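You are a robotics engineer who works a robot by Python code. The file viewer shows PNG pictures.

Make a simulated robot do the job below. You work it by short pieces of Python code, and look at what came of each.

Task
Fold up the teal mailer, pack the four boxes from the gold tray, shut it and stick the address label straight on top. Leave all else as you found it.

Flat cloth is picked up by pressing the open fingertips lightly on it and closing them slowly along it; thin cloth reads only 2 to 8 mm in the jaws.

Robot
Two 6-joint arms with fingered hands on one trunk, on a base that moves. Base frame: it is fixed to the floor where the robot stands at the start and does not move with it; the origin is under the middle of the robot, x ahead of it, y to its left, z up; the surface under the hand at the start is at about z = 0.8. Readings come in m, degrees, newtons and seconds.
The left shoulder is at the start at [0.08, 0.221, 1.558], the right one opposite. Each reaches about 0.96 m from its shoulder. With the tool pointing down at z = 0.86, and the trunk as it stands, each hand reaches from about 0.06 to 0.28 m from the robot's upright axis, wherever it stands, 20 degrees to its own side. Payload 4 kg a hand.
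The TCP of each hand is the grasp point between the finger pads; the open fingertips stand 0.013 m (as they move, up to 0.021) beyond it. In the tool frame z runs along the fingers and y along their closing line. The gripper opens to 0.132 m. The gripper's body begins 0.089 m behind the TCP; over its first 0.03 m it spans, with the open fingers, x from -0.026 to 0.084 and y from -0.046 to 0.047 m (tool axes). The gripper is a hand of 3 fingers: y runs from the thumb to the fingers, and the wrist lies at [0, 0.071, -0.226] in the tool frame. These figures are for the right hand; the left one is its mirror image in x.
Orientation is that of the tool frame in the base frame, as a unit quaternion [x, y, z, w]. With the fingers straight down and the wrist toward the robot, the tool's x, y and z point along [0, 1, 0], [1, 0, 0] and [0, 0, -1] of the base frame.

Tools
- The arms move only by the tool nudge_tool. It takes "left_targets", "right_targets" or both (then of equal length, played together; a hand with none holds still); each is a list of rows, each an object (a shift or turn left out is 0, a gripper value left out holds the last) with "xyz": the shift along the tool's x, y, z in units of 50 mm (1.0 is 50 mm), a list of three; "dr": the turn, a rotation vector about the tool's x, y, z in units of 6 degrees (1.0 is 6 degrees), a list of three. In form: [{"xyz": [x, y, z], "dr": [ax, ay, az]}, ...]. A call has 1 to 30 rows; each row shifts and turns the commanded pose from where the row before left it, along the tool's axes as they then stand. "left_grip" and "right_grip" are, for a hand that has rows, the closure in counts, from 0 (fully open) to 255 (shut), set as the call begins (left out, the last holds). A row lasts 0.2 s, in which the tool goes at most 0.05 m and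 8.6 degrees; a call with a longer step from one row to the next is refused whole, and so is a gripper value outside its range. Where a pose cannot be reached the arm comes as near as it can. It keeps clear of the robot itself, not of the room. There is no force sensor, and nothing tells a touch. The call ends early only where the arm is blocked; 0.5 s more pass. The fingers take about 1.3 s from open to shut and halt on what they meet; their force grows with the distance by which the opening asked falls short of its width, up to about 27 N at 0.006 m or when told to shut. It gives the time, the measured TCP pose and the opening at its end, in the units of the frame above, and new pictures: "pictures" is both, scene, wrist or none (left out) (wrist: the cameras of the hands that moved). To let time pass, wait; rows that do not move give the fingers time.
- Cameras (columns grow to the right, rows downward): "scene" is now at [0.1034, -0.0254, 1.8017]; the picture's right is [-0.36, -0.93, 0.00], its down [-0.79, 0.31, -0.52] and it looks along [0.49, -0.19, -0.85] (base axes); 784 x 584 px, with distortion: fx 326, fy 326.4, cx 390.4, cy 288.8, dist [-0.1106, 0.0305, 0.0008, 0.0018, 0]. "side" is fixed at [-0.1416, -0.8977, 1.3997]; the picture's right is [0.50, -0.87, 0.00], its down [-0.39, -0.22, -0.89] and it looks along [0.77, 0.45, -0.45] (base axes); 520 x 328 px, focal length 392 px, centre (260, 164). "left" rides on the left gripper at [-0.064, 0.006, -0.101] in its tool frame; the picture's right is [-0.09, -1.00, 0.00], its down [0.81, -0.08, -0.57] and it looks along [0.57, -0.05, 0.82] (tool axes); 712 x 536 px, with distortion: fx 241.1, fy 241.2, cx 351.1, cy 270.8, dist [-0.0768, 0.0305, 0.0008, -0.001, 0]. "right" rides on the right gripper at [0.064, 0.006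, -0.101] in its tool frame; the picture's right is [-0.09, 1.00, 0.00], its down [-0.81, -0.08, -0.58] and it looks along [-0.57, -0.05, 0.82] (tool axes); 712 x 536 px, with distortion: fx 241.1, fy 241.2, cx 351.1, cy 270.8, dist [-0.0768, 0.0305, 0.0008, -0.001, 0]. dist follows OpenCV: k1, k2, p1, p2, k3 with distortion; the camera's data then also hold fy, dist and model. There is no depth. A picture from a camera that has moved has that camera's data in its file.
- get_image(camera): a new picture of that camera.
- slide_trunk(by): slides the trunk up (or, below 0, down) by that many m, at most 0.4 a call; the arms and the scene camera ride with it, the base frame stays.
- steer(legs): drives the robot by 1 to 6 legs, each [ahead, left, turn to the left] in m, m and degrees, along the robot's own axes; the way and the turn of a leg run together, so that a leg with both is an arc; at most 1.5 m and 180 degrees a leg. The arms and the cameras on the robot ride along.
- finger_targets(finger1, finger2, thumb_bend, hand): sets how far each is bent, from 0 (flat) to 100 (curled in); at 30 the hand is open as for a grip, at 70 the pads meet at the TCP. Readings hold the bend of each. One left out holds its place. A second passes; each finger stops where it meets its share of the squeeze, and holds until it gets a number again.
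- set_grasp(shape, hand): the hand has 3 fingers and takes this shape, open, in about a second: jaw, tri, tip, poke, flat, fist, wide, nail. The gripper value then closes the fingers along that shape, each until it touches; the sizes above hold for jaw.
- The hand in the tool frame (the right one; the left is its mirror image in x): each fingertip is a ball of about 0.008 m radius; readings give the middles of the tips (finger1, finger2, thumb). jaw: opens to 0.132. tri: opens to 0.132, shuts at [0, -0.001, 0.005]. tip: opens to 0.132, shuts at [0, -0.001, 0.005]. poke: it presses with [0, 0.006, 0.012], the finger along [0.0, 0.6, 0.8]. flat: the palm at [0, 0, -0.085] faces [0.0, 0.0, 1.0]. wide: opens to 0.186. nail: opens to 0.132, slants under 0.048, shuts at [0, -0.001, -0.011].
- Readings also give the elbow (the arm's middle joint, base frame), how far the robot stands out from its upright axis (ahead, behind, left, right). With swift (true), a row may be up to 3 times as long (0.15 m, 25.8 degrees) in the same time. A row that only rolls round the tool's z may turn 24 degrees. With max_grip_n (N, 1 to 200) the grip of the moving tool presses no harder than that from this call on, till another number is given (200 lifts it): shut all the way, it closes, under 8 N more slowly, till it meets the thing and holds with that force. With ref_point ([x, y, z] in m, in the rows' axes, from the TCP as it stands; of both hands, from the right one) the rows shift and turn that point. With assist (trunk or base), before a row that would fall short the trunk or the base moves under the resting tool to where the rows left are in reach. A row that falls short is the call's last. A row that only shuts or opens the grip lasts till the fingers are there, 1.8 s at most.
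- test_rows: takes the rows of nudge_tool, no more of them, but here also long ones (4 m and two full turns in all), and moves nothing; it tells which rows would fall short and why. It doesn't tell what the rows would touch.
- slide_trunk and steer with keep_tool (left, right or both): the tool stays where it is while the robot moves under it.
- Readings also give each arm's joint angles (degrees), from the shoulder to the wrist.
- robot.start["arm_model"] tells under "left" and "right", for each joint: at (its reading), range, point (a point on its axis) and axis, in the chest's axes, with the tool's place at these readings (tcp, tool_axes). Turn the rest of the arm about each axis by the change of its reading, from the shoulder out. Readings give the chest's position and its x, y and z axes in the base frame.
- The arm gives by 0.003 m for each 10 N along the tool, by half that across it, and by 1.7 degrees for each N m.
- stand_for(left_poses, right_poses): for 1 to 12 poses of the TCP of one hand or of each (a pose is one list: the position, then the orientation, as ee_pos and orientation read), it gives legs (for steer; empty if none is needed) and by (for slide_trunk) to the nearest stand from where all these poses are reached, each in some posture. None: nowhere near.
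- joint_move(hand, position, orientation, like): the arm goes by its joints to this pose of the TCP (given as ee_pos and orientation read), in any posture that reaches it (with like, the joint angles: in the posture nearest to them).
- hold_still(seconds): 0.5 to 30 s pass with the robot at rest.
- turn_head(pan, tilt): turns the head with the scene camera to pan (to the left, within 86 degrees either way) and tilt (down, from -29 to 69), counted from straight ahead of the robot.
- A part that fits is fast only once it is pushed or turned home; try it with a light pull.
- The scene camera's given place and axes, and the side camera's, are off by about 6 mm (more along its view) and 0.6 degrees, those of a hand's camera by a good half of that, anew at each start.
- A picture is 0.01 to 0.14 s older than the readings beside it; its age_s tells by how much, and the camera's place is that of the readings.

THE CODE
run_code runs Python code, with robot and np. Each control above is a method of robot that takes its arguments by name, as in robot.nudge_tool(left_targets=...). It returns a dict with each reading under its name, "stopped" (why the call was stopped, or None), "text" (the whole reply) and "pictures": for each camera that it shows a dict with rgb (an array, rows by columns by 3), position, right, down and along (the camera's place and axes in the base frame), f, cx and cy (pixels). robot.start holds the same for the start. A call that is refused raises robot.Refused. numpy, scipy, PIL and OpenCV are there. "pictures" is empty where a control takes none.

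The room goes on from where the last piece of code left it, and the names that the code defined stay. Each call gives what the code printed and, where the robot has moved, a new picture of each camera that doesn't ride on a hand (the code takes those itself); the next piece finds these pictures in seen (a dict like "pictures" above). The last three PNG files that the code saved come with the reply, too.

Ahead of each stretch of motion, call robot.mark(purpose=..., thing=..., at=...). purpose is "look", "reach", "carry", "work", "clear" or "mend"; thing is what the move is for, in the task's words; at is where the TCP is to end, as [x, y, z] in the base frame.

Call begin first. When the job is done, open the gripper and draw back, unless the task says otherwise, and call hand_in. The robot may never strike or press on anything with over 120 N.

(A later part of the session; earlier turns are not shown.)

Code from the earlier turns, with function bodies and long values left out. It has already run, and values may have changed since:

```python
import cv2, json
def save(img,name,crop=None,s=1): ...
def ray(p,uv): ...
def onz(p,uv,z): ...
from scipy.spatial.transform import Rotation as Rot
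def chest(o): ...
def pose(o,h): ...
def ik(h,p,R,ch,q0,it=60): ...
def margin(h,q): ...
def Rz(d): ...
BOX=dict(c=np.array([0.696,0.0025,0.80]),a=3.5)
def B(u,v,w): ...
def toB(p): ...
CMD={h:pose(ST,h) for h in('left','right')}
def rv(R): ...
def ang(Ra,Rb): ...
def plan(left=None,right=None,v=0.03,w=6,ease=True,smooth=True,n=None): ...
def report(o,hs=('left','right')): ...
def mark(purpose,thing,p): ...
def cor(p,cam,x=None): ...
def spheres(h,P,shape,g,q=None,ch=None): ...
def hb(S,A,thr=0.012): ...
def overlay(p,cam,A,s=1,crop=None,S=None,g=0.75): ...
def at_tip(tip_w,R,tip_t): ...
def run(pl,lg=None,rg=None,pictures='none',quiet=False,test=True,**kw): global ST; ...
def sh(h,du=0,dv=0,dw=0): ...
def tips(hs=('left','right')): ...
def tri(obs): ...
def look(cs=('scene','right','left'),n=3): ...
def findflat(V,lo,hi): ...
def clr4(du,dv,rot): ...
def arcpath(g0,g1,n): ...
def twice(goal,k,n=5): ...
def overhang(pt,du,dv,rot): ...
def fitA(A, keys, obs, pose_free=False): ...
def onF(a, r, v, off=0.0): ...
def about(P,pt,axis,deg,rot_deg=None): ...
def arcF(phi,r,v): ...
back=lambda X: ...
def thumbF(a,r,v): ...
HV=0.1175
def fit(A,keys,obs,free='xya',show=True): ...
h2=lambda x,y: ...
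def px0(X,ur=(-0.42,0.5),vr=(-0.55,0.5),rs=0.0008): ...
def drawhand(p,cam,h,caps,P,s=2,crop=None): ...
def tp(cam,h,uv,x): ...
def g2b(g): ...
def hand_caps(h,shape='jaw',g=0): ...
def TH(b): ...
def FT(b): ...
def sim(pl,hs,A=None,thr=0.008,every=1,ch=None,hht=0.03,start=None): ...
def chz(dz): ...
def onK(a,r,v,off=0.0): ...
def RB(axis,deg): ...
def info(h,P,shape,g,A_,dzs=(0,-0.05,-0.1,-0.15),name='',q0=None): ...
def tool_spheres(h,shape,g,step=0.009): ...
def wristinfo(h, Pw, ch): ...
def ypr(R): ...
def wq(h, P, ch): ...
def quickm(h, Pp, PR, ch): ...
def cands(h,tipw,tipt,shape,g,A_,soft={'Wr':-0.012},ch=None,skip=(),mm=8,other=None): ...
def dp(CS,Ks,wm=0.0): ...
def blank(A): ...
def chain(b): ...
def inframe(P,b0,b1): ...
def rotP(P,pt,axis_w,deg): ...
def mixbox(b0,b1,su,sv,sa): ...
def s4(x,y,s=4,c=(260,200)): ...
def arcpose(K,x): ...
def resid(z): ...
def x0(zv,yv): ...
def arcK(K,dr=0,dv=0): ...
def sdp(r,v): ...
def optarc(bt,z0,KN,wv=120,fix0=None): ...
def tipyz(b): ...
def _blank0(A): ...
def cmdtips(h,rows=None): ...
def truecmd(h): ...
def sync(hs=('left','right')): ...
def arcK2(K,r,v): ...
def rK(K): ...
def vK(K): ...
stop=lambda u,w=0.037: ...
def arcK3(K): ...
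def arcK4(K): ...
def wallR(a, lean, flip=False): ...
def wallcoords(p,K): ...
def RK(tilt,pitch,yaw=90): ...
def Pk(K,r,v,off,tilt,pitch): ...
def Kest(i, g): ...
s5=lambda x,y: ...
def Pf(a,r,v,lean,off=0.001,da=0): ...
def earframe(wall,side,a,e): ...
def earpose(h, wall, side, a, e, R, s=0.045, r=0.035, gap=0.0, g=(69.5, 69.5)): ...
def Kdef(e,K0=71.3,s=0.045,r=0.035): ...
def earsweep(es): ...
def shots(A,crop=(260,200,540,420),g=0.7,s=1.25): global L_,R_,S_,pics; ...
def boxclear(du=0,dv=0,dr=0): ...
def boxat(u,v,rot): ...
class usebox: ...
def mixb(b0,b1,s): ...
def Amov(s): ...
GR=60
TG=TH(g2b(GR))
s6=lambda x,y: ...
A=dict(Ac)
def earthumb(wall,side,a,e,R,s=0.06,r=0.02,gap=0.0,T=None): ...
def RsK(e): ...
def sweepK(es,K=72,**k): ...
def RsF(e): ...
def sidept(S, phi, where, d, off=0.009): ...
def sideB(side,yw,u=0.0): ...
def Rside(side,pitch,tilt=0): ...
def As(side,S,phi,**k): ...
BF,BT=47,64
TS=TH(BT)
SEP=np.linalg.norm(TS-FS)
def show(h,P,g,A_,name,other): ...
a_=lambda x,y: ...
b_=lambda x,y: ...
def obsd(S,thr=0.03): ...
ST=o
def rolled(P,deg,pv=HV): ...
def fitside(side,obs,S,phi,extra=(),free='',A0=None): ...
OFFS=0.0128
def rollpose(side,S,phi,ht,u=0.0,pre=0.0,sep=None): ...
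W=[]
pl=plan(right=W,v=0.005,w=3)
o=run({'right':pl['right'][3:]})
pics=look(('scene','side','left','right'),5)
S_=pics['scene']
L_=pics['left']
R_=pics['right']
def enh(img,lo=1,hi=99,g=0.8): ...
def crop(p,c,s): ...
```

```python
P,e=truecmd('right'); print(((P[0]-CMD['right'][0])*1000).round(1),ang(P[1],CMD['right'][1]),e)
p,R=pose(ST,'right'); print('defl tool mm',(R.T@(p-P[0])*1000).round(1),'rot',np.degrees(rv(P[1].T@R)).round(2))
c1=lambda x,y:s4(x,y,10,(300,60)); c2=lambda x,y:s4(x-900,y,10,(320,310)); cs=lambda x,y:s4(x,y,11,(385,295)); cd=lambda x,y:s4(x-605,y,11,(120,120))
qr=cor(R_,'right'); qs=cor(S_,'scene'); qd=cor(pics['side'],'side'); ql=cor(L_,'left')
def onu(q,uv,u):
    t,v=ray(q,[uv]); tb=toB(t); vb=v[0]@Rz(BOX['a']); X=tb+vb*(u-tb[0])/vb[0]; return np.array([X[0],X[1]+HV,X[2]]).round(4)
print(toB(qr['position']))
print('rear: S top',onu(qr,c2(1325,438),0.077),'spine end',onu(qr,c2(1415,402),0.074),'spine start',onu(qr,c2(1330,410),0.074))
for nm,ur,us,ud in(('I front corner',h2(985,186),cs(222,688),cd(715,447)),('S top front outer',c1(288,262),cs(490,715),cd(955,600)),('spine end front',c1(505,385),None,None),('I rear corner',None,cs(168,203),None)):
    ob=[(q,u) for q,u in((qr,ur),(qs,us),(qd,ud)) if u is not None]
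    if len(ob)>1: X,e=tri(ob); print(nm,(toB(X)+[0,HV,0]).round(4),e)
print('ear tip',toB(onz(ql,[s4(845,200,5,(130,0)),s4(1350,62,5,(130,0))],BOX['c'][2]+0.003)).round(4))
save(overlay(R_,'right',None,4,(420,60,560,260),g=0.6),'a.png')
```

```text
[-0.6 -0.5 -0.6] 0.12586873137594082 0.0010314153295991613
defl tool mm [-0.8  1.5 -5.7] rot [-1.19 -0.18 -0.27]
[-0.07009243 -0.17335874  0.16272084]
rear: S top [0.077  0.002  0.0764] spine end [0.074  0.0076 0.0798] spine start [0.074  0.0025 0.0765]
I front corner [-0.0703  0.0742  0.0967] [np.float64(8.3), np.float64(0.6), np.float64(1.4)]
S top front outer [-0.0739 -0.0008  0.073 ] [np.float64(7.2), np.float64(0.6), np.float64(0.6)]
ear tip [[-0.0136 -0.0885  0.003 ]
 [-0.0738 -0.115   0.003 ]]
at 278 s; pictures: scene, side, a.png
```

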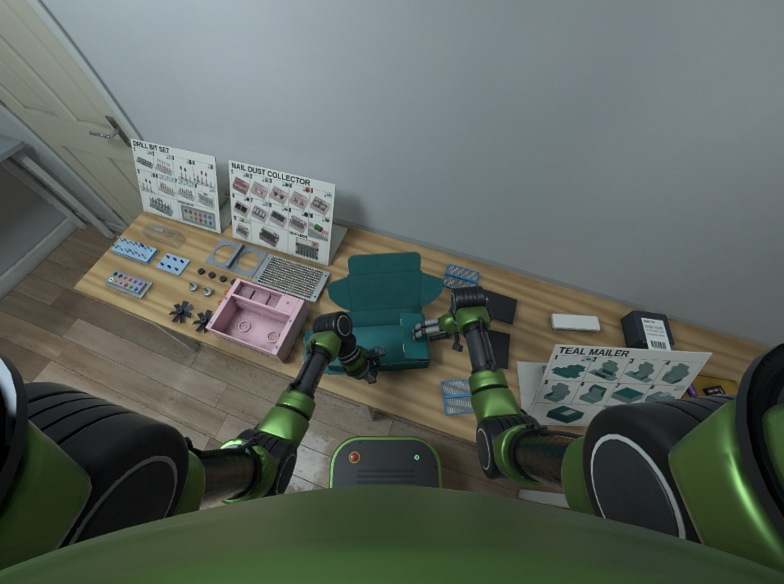

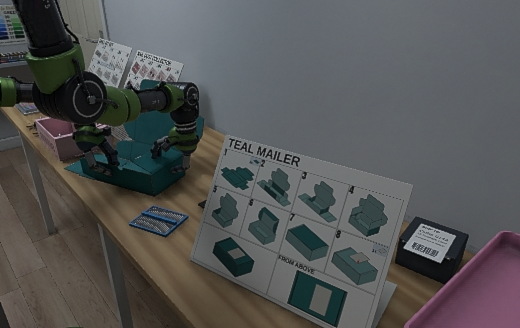

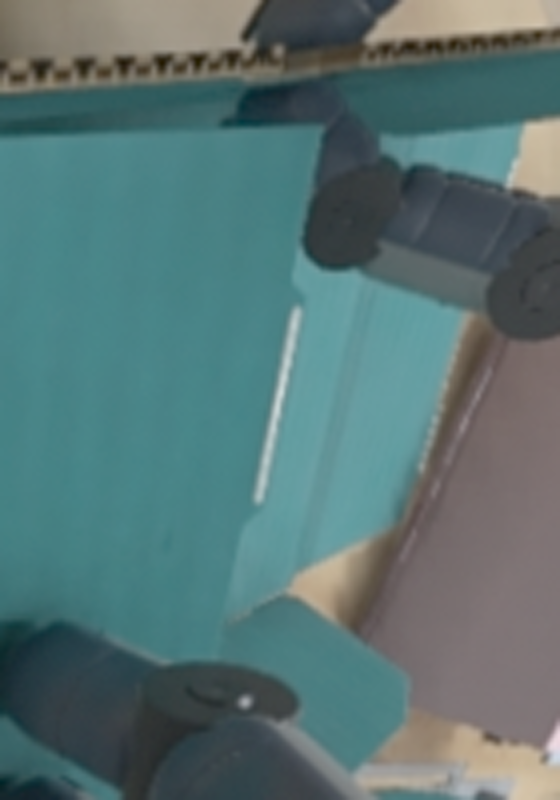

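```python
A.update(Sr=91,Pr=37,Ir=37,eFr=112,eKr=105,K=71,F=89,eFl=11)
def RlF(e): return RK(np.interp(e,[0,50,110,160],[0,-2,-12,-16]),np.interp(e,[0,60,160],[46,50,56]),np.interp(e,[0,110,160],[-90,-90,-95]))
def RlK(e): return RK(np.interp(e,[0,50,140],[14,7,0]),np.interp(e,[0,60,160],[40,46,54]),np.interp(e,[0,130,160],[-90,-90,-82]))
SR=spheres('right',pose(ST,'right'),'jaw',(BF,BT),ST['right_joint angles'])
for e in(8,40,90,130,163): show('left',earthumb('F','l',89,e,RlF(e),s=0.055,r=0.021),GR,dict(A,eFl=e),('F',e),SR)
for e in(0,40,90,130,160): show('left',earthumb('K','l',71,e,RlK(e),s=0.057,r=0.021),GR,dict(A,eFl=86,eKl=e),('K',e),SR)
show('left',at_tip(B(0.1,0.208,0.024),RlK(0),TG),GR,dict(A,eFl=86),'Kout',SR)
for lean in(-45,-55,-62):
    P=(B(0.006,0.10,0.036),wallR(90,lean)); q,e=ik('left',*P,chest(ST),np.array(ST['left_joint angles']),300); S=spheres('left',P,'jaw',(0,0),q); print(lean,int(margin('left',q)),hb(S,dict(A,eFl=86,eKl=84),0.015),obsd(S),toB(P[0]+P[1]@FT(0)).round(3),toB(P[0]+P[1]@TH(0)).round(3))
```

```text
('F', 8) m 36 0.0 {eFl: (2, th2)} {} (0.1599, 'f22', 'f12')
('F', 40) m 35 0.0 {eFl: (2, th2)} {} (0.1484, 'f22', 'f12')
('F', 90) m 31 0.0 {eFl: (1, th2)} {} (0.1135, 'f22', 'f22')
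('F', 130) m 29 0.0002 {eFl: (0, th2)} {} (0.0804, 'f22', 'f22')
('F', 163) m 28 0.0002 {eFl: (0, th2)} {} (0.0622, 'f22', 'f12')
('K', 0) m 52 0.0 {eKl: (-6, th1)} {} (0.151, 'f12', 'f22')
('K', 40) m 44 0.0 {eKl: (2, th2)} {} (0.1426, 'f12', 'f22')
('K', 90) m 39 0.0 {eKl: (1, th2)} {} (0.1105, 'f12', 'f22')
('K', 130) m 39 0.0002 {eKl: (0, th2)} {} (0.0789, 'f12', 'f21')
('K', 160) m 43 0.0001 {eKl: (0, th2)} {} (0.0717, 'f12', 'f21')
Kout m 51 0.0 {Wl: (7, f22)} {'pink': (16, 'th0')} (0.1886, 'f12', 'f22')
-45 15 {'F': (6, 'th1'), 'K': (-7, 'f12'), 'L': (-1, 'f12'), 'eFl': (6, 'th1'), 'eKl': (-7, 'f12'), 'Wl': (-4, 'f11')} {} [0.108 0.109 0.045] [-0.097  0.11   0.046]
-55 5 {'F': (8, 'th2'), 'K': (-4, 'f12'), 'L': (3, 'f12'), 'eFl': (8, 'th2'), 'eKl': (-4, 'f12'), 'Wl': (1, 'f11')} {'pink': (13, 'wrist')} [0.108 0.111 0.043] [-0.097  0.111  0.044]
-62 7 {'F': (9, 'th2'), 'K': (-1, 'f12'), 'L': (6, 'f12'), 'eFl': (9, 'th2'), 'eKl': (-1, 'f12'), 'Wl': (5, 'f11')} {'pink': (-11, 'wrist')} [0.108 0.111 0.042] [-0.097  0.112  0.043]
at 278 s; pictures: none, as the robot has not moved
```

```python
Ab=dict(A,eFl=86,eKl=84)
def Rst(lean,yaw=0,pit=0): return RB((0,0,1),yaw)@RB((0,-1,0),pit)@wallR(90,lean)
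for lean in(-48,-55):
  for yaw,pit in((0,0),(8,0),(15,0),(0,5),(8,5),(0,-4),(10,-4)):
    R=Rst(lean,yaw,pit); P=(B(0.008,0.085,0.024),R); q,e=ik('left',*P,chest(ST),np.array(ST['left_joint angles']),300); S=spheres('left',P,'jaw',(0,0),q)
    print(lean,yaw,pit,int(margin('left',q)),q.round(0).astype(int).tolist(),str(hb(S,Ab,0.008)).replace("'",""),obsd(S),toB(P[0]+P[1]@FT(0)).round(3),toB(P[0]+P[1]@TH(0)).round(3))
```

```text
-48 0 0 2 [4, 35, 0, 5, 34, -91, -35] {F: (-5, th1), K: (-8, f11), L: (0, f11), eFl: (-5, th1), eKl: (-10, f11), Wl: (2, f11)} {} [0.11  0.095 0.033] [-0.095  0.095  0.033]
-48 8 0 14 [5, 28, 0, 17, 39, -93, -28] {F: (-10, th1), K: (-6, f11), L: (6, f11), eFl: (-8, th1), eKl: (-6, f11), Wl: (8, f11)} {} [0.108 0.109 0.033] [-0.096  0.081  0.033]
-48 15 0 19 [6, 18, 0, 34, 44, -95, -20] {F: (-10, th1), K: (0, f12), eFl: (-11, th0), eKl: (0, f12)} {} [0.104 0.121 0.033] [-0.094  0.068  0.033]
-48 0 5 10 [4, 31, 0, 12, 34, -90, -36] {F: (-4, th1), K: (-8, f12), L: (-4, f11), eFl: (-4, th1), eKl: (-7, f11), Wl: (-1, f11)} {} [0.109 0.095 0.042] [-0.096  0.095  0.024]
-48 8 5 19 [5, 19, 0, 34, 39, -95, -26] {F: (-9, th1), K: (-7, f12), L: (3, f12), eFl: (-9, th1), eKl: (-8, f12), Wl: (3, f11)} {} [0.107 0.109 0.042] [-0.096  0.081  0.024]
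-48 0 -4 1 [4, 36, 0, 3, 33, -94, -33] {F: (-7, th1), K: (-8, f11), L: (4, f11), eFl: (-7, th1), eKl: (-10, f11), Wl: (6, f11)} {} [0.111 0.095 0.026] [-0.094  0.095  0.041]
-48 10 -4 3 [5, 33, 0, 6, 41, -91, -29] {F: (-9, th1), K: (-3, f11), eFl: (-9, th1), eKl: (-3, f11)} {} [0.107 0.112 0.026] [-0.095  0.078  0.041]
-55 0 0 4 [6, 34, 0, 6, 36, -95, -40] {F: (-3, th1), K: (-9, f11), L: (4, f11), eFl: (-3, th1), eKl: (-9, f11), Wl: (6, f11)} {'pink': (2, 'wrist')} [0.11  0.096 0.031] [-0.095  0.096  0.032]
-55 8 0 4 [7, 32, 0, 7, 41, -91, -38] {F: (-8, th1), K: (-3, f12), eFl: (-8, th1), eKl: (-3, f12)} {'pink': (2, 'wrist')} [0.108 0.11  0.031] [-0.096  0.082  0.032]
-55 15 0 10 [8, 28, 0, 12, 47, -90, -34] {F: (-9, th1), K: (2, f12), eFl: (-10, th1), eKl: (2, f12)} {'pink': (4, 'wrist')} [0.104 0.122 0.031] [-0.095  0.069  0.032]
-55 0 5 6 [6, 32, 0, 9, 36, -92, -43] {F: (-2, th1), K: (-8, f11), L: (-2, f11), eFl: (-2, th1), eKl: (-9, f11), Wl: (0, f11)} {'pink': (8, 'wrist')} [0.109 0.096 0.04 ] [-0.095  0.096  0.023]
-55 8 5 14 [7, 26, 0, 17, 42, -91, -38] {F: (-6, th1), K: (-7, f12), L: (5, f12), eFl: (-6, th1), eKl: (-7, f12), Wl: (6, f11)} {'pink': (9, 'wrist')} [0.107 0.11  0.04 ] [-0.096  0.082  0.023]
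-55 0 -4 2 [6, 35, 0, 5, 35, -97, -38] {F: (-4, th1), K: (-7, f11), eFl: (-4, th1), eKl: (-8, f11), table: (7, f22)} {'pink': (-4, 'wrist')} [0.11  0.096 0.024] [-0.094  0.096  0.039]
-55 10 -4 3 [7, 32, 0, 5, 43, -93, -35] {F: (-10, th1), K: (1, f11), eFl: (-9, th1), eKl: (1, f11), table: (7, f22)} {'pink': (-4, 'wrist')} [0.107 0.113 0.024] [-0.095  0.079  0.039]
at 278 s; pictures: none, as the robot has not moved
```

```python
def Rmix(R0,R1,s): return R0@Rot.from_rotvec(rv(R0.T@R1)*s).as_matrix()
P0=CMD['left']; R1=RlF(0)
pre=[sh('left',dw=0.007)]
W=[(B(-0.08,0.055,0.092),Rmix(P0[1],R1,0.08)),(B(-0.086,0.11,0.135),Rmix(P0[1],R1,0.5)),at_tip(B(-0.1,0.182,0.075),Rmix(P0[1],R1,0.95),TG),at_tip(B(-0.092,0.172,0.04),R1,TG),earthumb('F','l',89,8,R1,s=0.055,r=0.023,gap=0.008)]
pl=plan(left=W,v=0.02,w=7)
sim(pl,{'left':('jaw',200,GR),'right':('jaw',0,(BF,BT))},A,thr=0.012,every=1)
```

```text
left rows 20 min margin 1 max err 0.0001 max joint step 9 end q [  3. -13.   0.  91.   6. -79. -91.]
at 278 s; pictures: none, as the robot has not moved
```

```python
W[0]=(B(-0.082,0.055,0.092),RB((0,-1,0),8)@Rmix(P0[1],R1,0.08)); W[1]=(W[1][0],RB((0,-1,0),10)@W[1][1])
pl=plan(left=W,v=0.02,w=7)
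sim(pl,{'left':('jaw',200,GR),'right':('jaw',0,(BF,BT))},A,thr=0.012,every=1)
mark('clear','teal mailer: let go of the front wall',pre[0][0])
run({'left':pre},lg=195)
pl=plan(left=W,v=0.02,w=7)
mark('reach','teal mailer: front left ear',W[-1][0])
o=run(pl,lg=GR); report(o)
shots(A,(260,170,540,420)); tips()
```

```text
left rows 20 min margin 10 max err 0.0002 max joint step 9 end q [  3. -13.   0.  91.   6. -79. -91.]
left box [-0.0804  0.0431  0.0471] err mm [ 1.2  0.8 -0.5] deg 0.3 w 0.0207 bend [65.0, 64.0, 64.0]
left box [-0.0873  0.133   0.0677] err mm [ 0.3  1.1 -0.7] deg 0.3 w 0.101 bend [39.0, 40.0, 39.0]
left box [-0.0873  0.133   0.0677] err mm [ 0.3  1.1 -0.7] deg 0.3 w 0.101 bend [39.0, 40.0, 39.0]
right box [-0.0006 -0.1175  0.0681] err mm [-0.6 -0.5  2.1] deg 0.8 w 0.0509 bend [49.0, 47.0, 63.0]
   left tipsB [[-0.0988, 0.0893, 0.1062], [-0.0752, 0.0894, 0.1052], [-0.0875, 0.1711, 0.0228]] tool [[-0.0117, 0.0581, 0.0046], [0.0119, 0.0574, 0.0053], [-0.0001, -0.0587, 0.0038]]
   right tipsB [[-0.0133, -0.0799, 0.0883], [0.0114, -0.0777, 0.0909], [-0.0001, -0.1331, 0.0511]] tool [[0.0126, 0.0424, 0.0051], [-0.0121, 0.0457, 0.0042], [-0.0005, -0.0225, 0.0049]]
at 283 s; pictures: scene, side, a.png, b.png, c.png
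```

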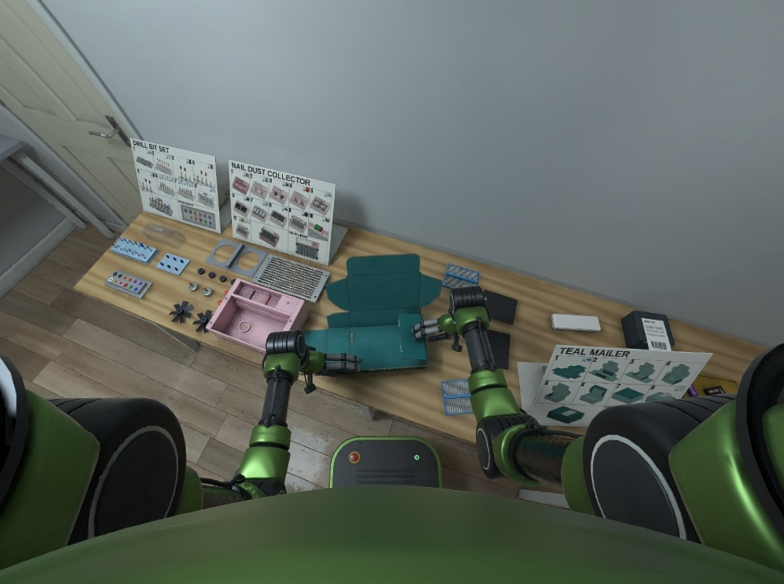

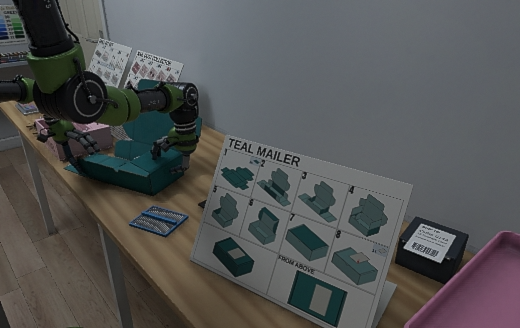

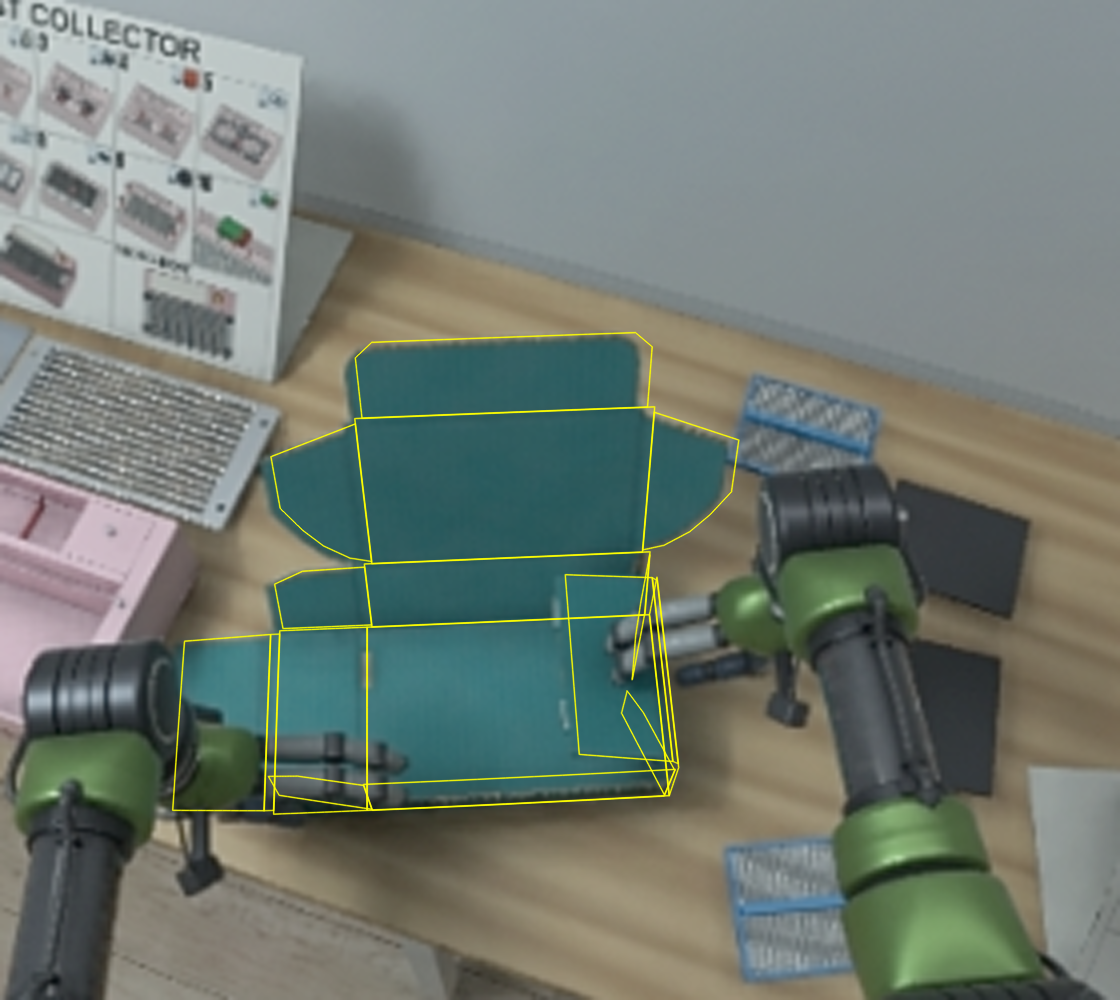

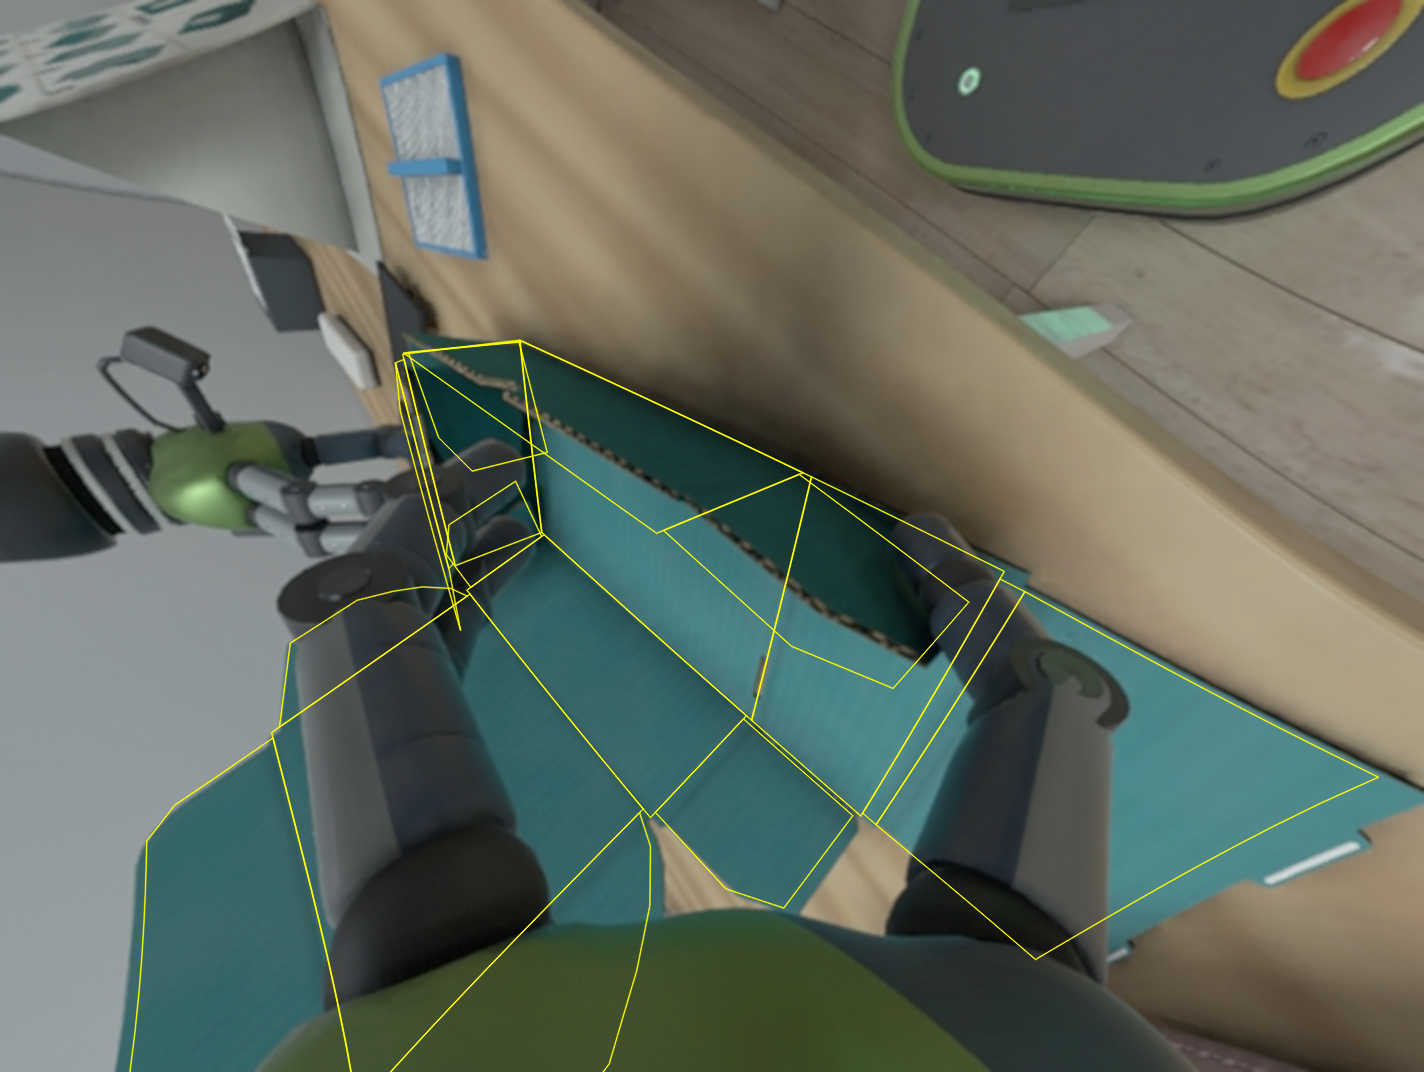

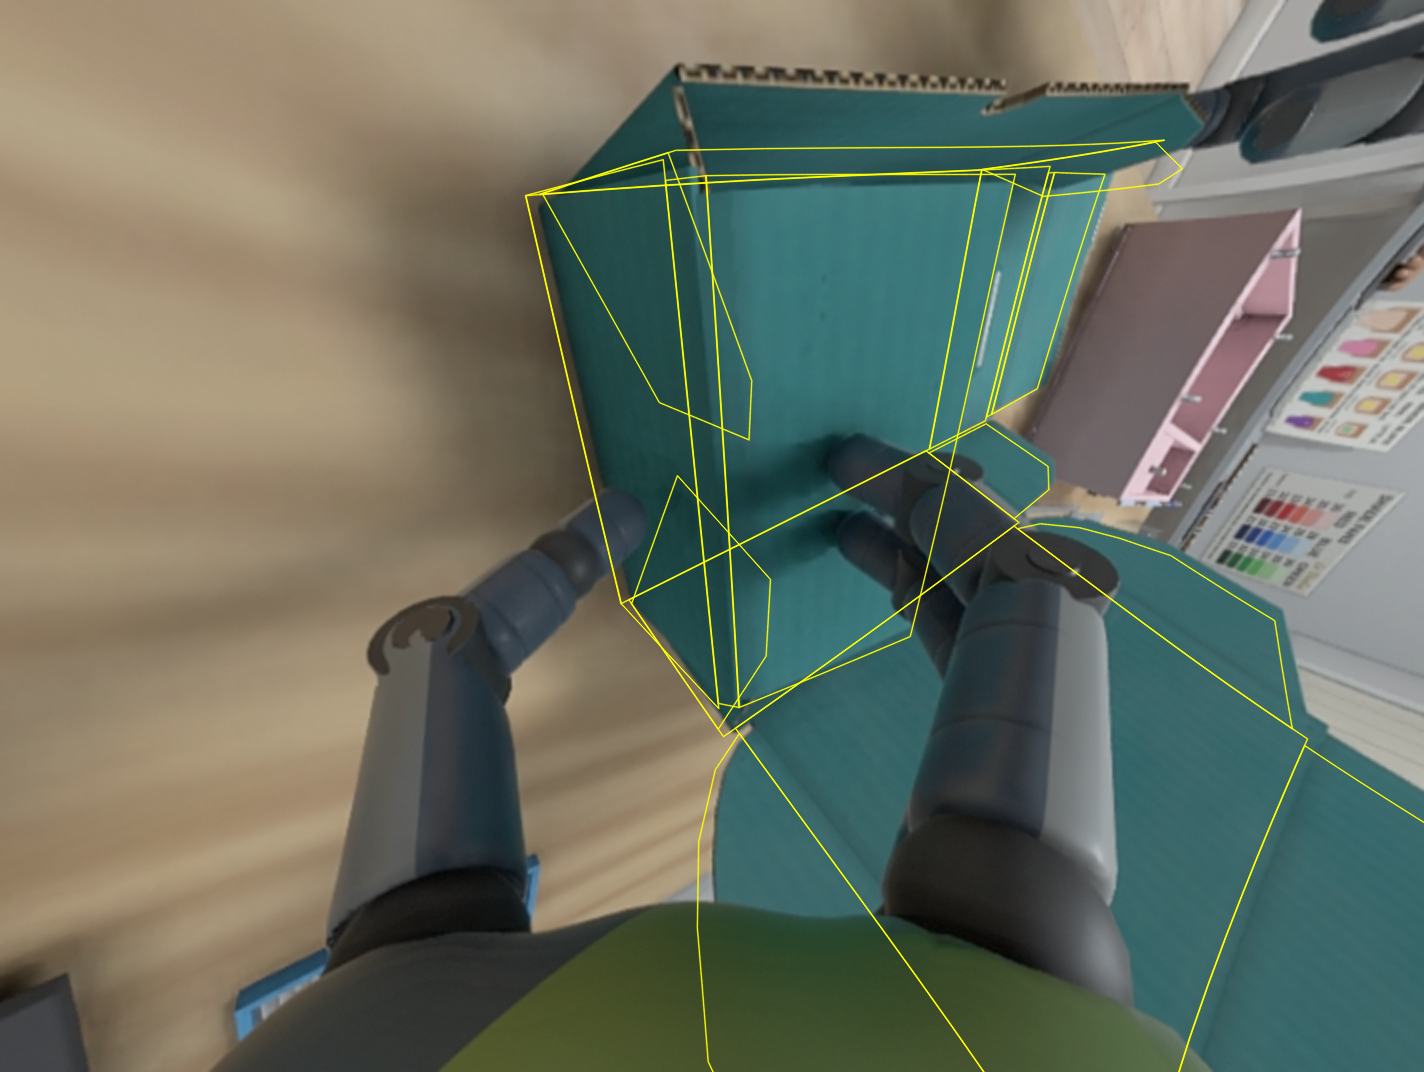

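```python
obs=[('left',L_,('Il',1),h2(1424,792)),('left',L_,('Sl',1),h2(1028,573)),('left',L_,('eKl',2),h2(802,915)),('left',L_,('eKl',1),h2(862,826)),('left',L_,('L',3),h2(650,822)),('left',L_,('eFl',2),h2(924,661)),('left',L_,('F',2),h2(705,512)),('left',L_,('F',1),h2(410,338)),
('scene',S_,('Il',2),s6(179,642)),('scene',S_,('T',2,3),s6(500,342)),('scene',S_,('Wl',5),s6(263,463)),('scene',S_,('Wr',5),s6(730,440)),('right',R_,('F',1,2),h2(800,78)),('right',R_,('F',1,2),h2(1150,90))]
Ac=fit(dict(A,F=76),['F','K','eFl'],obs); A=dict(Ac); print(boxclear())
save(overlay(S_,'scene',Ac,4,(260,170,540,420)),'a.png'); save(np.hstack([overlay(L_,'left',Ac,1.25),overlay(R_,'right',Ac,1.25)]),'c.png'); tips()
print(hb(spheres('left',pose(ST,'left'),'jaw',GR),A,0.02))
```

```text
{'F': 79.0, 'K': 72.4, 'eFl': 8.3} box [-0.0656  0.0022  0.    ] 0.02 res [  0.9  -0.   -4.9   1.6  -4.    1.7   0.3  -1.3  -0.4  -2.6   2.1   1.5
 -17.2  -5.7  -3.2  -1.1  -0.5   0.1  -0.2  -0.5  -0.4   0.1   0.   -1.6
  -1. ]
{'pink': 11, 'filtF': 41, 'pad1': 6}
   left tipsB [[-0.0994, 0.0854, 0.1062], [-0.0758, 0.0853, 0.1052], [-0.0872, 0.1671, 0.0228]] tool [[-0.0117, 0.0581, 0.0046], [0.0119, 0.0574, 0.0053], [-0.0001, -0.0587, 0.0038]]
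   right tipsB [[-0.0158, -0.0847, 0.0883], [0.0089, -0.0827, 0.0909], [-0.0032, -0.138, 0.0511]] tool [[0.0126, 0.0424, 0.0051], [-0.0121, 0.0457, 0.0042], [-0.0005, -0.0225, 0.0049]]
{'eFl': (4, 'th1'), 'Sl': (16, 'th2'), 'table': (14, 'th2')}
at 283 s; pictures: a.png, c.png
```

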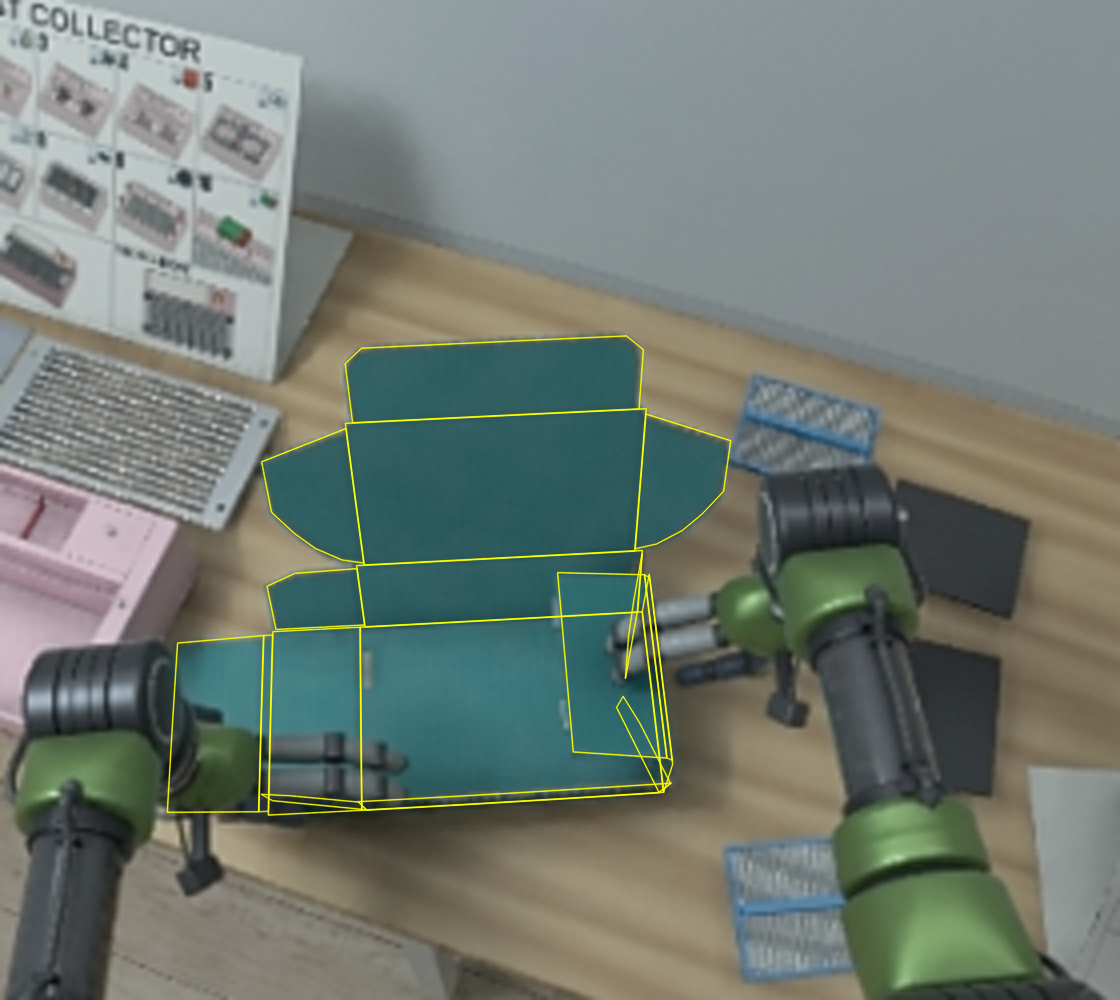

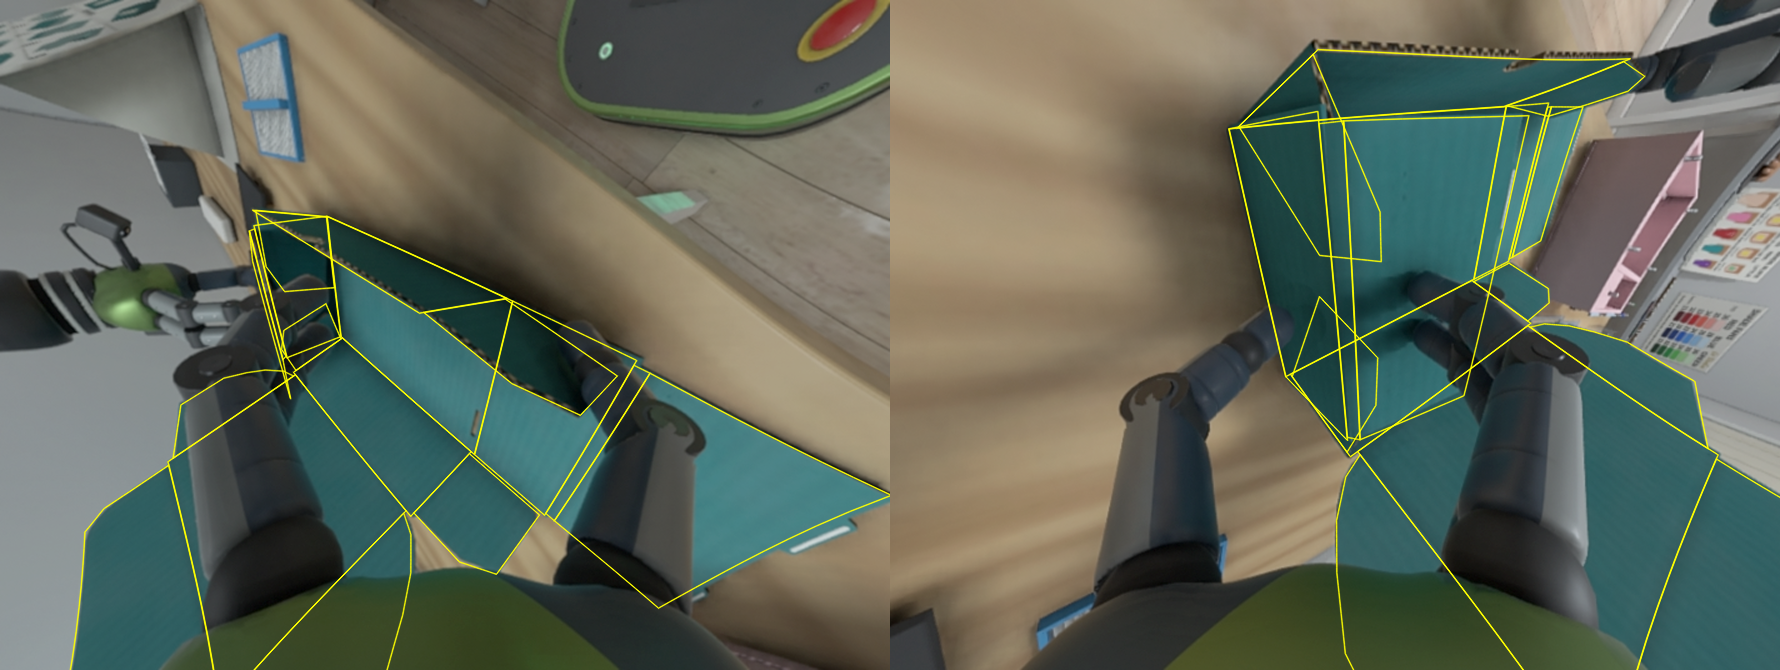

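```python
mark('work','teal mailer: fold the front left ear in',earthumb('F','l',79,75,RlF(75),s=0.056,r=0.021)[0])
run({'right':[sh('right',dv=-0.001,dw=-0.003)]})
W=[earthumb('F','l',80,e,RlF(e),s=0.057,r=0.021) for e in(15,35,55,75)]
o=run(plan(left=W,v=0.009,w=4)); report(o)
shots(dict(A,eFl=75),(260,170,540,420)); tips()
```

```text
right box [-0.0038 -0.1218  0.0682] err mm [-0.9  1.1  5.2] deg 1.0 w 0.0525 bend [48.0, 47.0, 63.0]
left box [-0.0245  0.1027  0.0765] err mm [-0.   0.2 -1.6] deg 0.4 w 0.1008 bend [39.0, 40.0, 39.0]
left box [-0.0245  0.1027  0.0765] err mm [-0.   0.2 -1.6] deg 0.4 w 0.1008 bend [39.0, 40.0, 39.0]
right box [-0.0038 -0.1217  0.0679] err mm [-0.9  1.2  4.9] deg 1.1 w 0.0526 bend [48.0, 47.0, 63.0]
   left tipsB [[-0.0313, 0.0623, 0.1195], [-0.0079, 0.0622, 0.1159], [-0.0297, 0.1372, 0.0273]] tool [[-0.0117, 0.0581, 0.0046], [0.0119, 0.0574, 0.0053], [0.0005, -0.0601, 0.0047]]
   right tipsB [[-0.0156, -0.0822, 0.0899], [0.0086, -0.0822, 0.091], [-0.0035, -0.1372, 0.0508]] tool [[0.0121, 0.0448, 0.005], [-0.0121, 0.0457, 0.0042], [-0.0005, -0.0225, 0.0049]]
at 286 s; pictures: scene, side, a.png, b.png, c.png
```

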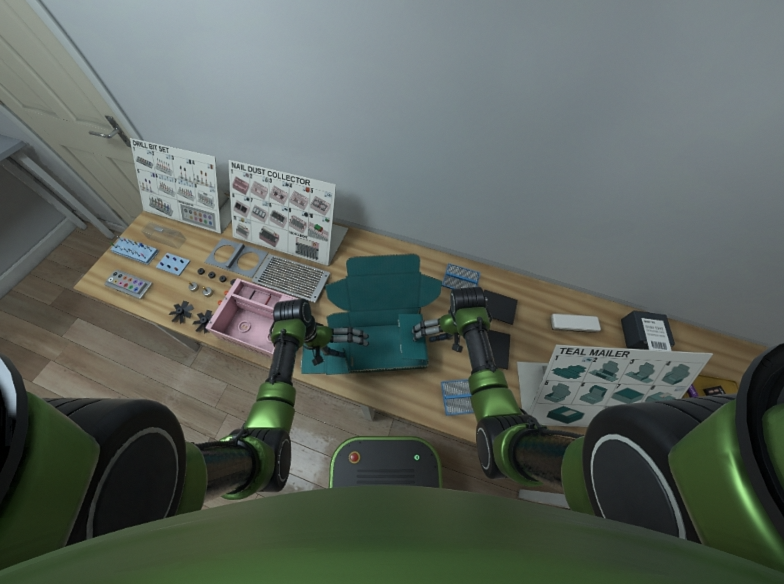

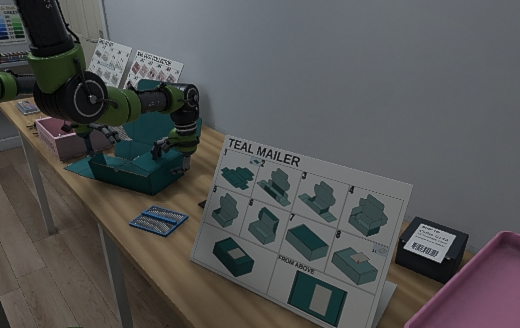

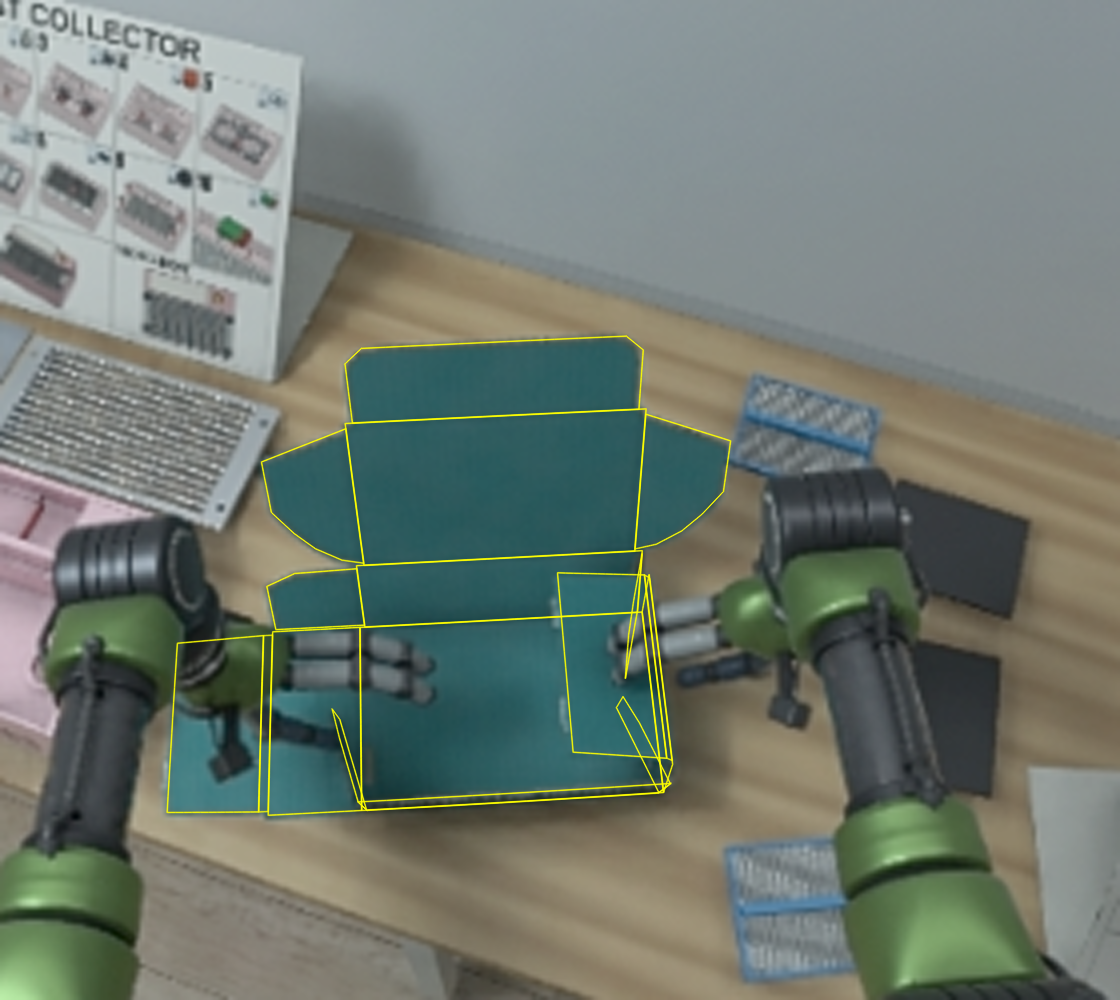

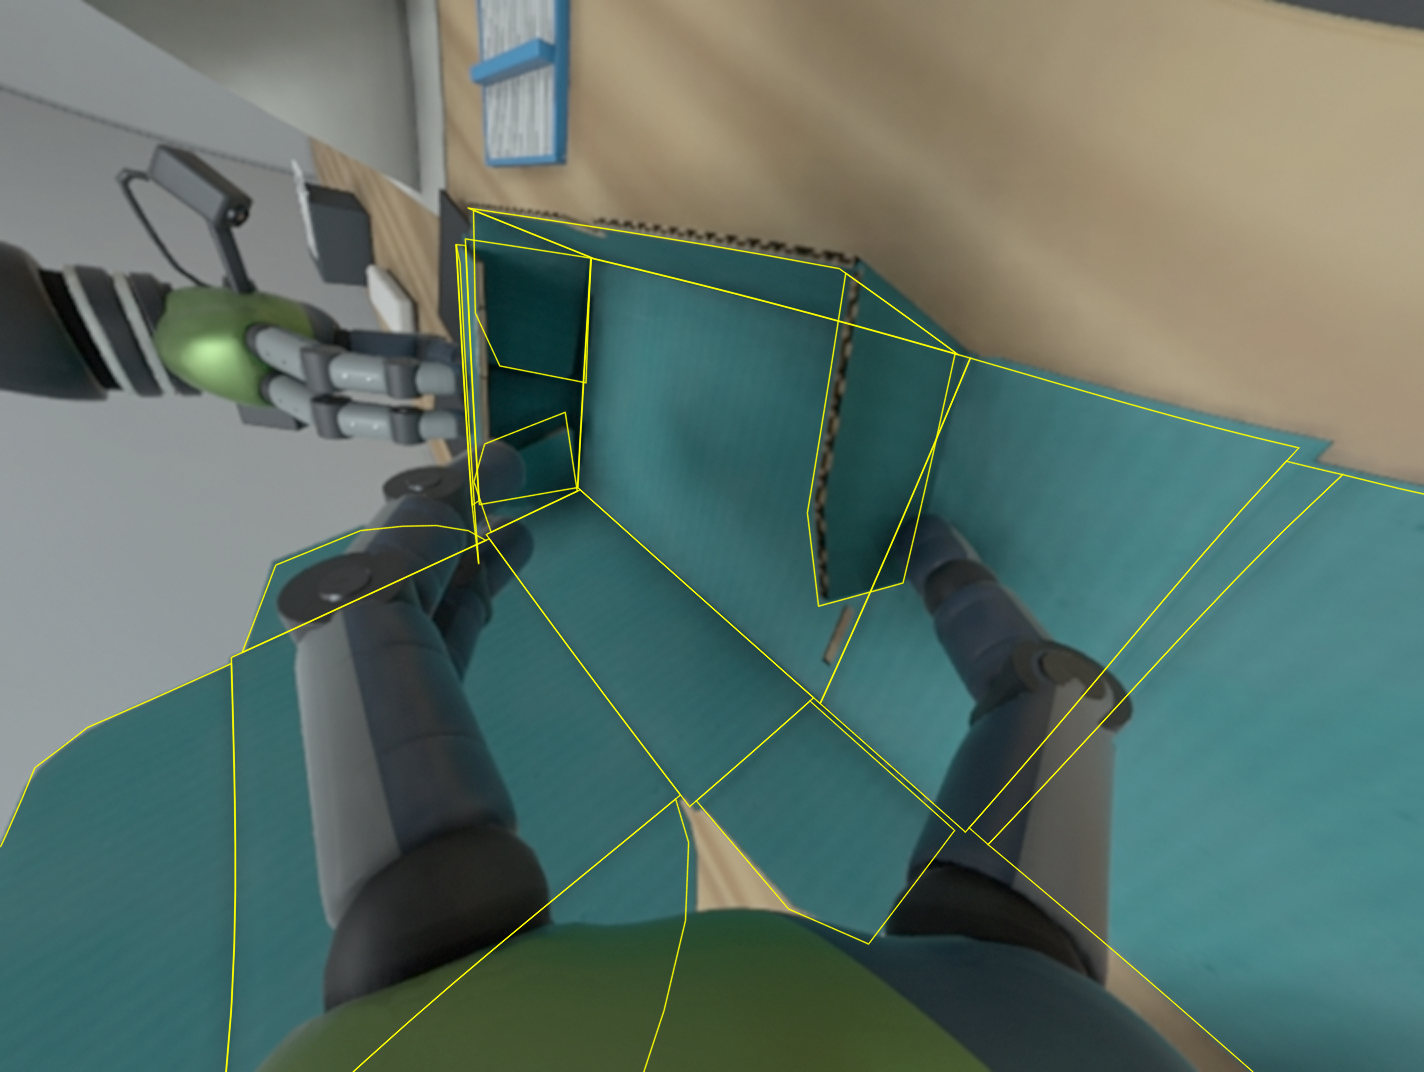

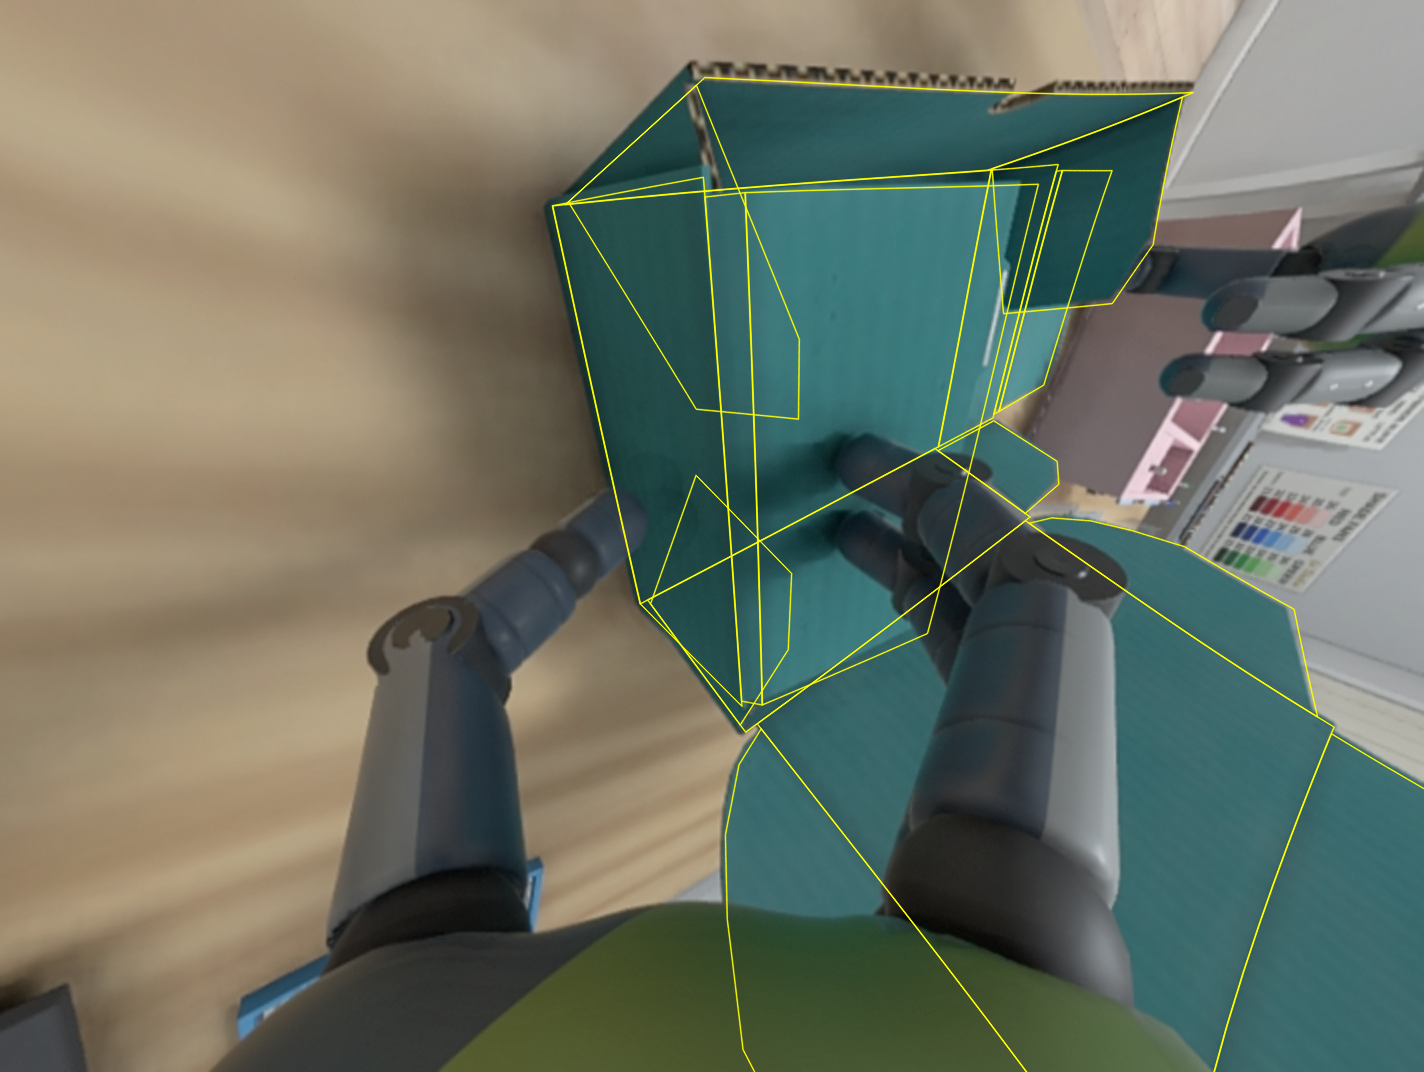

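```python
A.update(eFr=97,eKr=98)
W1=[earthumb('F','l',79,e,RlF(e),s=0.055,r=0.021) for e in(95,115,135,152,163)]
pl1=plan(left=W1,v=0.009,w=4)
HS_={'left':('jaw',GR,GR),'right':('jaw',0,(BF,BT))}
sim(pl1,HS_,lambda s:dict(A,eFl=75+88*s),thr=0.005,every=3)
W2=[earthumb('F','l',79,125,RlF(125),s=0.05,r=0.021),earthumb('F','l',79,80,RlF(80),s=0.052,r=0.022),at_tip(B(0.0,0.185,0.028),RK(4,46,-90),TG),at_tip(B(0.07,0.208,0.027),RK(13,40,-90),TG),at_tip(B(0.1,0.2,0.024),RlK(0),TG),earthumb('K','l',72,0,RlK(0),s=0.058,r=0.023,gap=0.009)]
old=CMD['left']; CMD['left']=W1[-1]; pl2=plan(left=W2,v=0.014,w=4); CMD['left']=old
sim(pl2,HS_,lambda s:dict(A,eFl=max(86,163-300*s)),thr=0.008,every=1)
```

```text
left rows 11 min margin 27 max err 0.0002 max joint step 2 end q [ -6.   6.   0.  68.  19. -88. -86.]
2  L{eFl: (5, th2)}
5  L{eFl: (0, th2)}
8  L{eFl: (-3, th2)}
10  L{eFl: (0, th2)}
left rows 21 min margin 27 max err 0.0002 max joint step 12 end q [ -0.   7.   0.  69.  -1. -62. -86.]
0  L{eFl: (-4, th2)}
1  L{eFl: (-7, th2)}
2  L{eFl: (-6, th2)}
3  L{eFl: (-6, th2)}
4  L{eFl: (-6, th2)}
5  L{eFl: (-1, th2)}
15  L{pink: (19, th0)}
16  L{pink: (18, th0)}
17  L{L: (5, f22), Wl: (5, f22), pink: (19, th0)}
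18  L{L: (3, f22), Wl: (5, f22)}
19  L{L: (2, f22), eKl: (7, th2)}
20  L{L: (1, f22), eKl: (1, th1)}
at 286 s; pictures: none, as the robot has not moved
```

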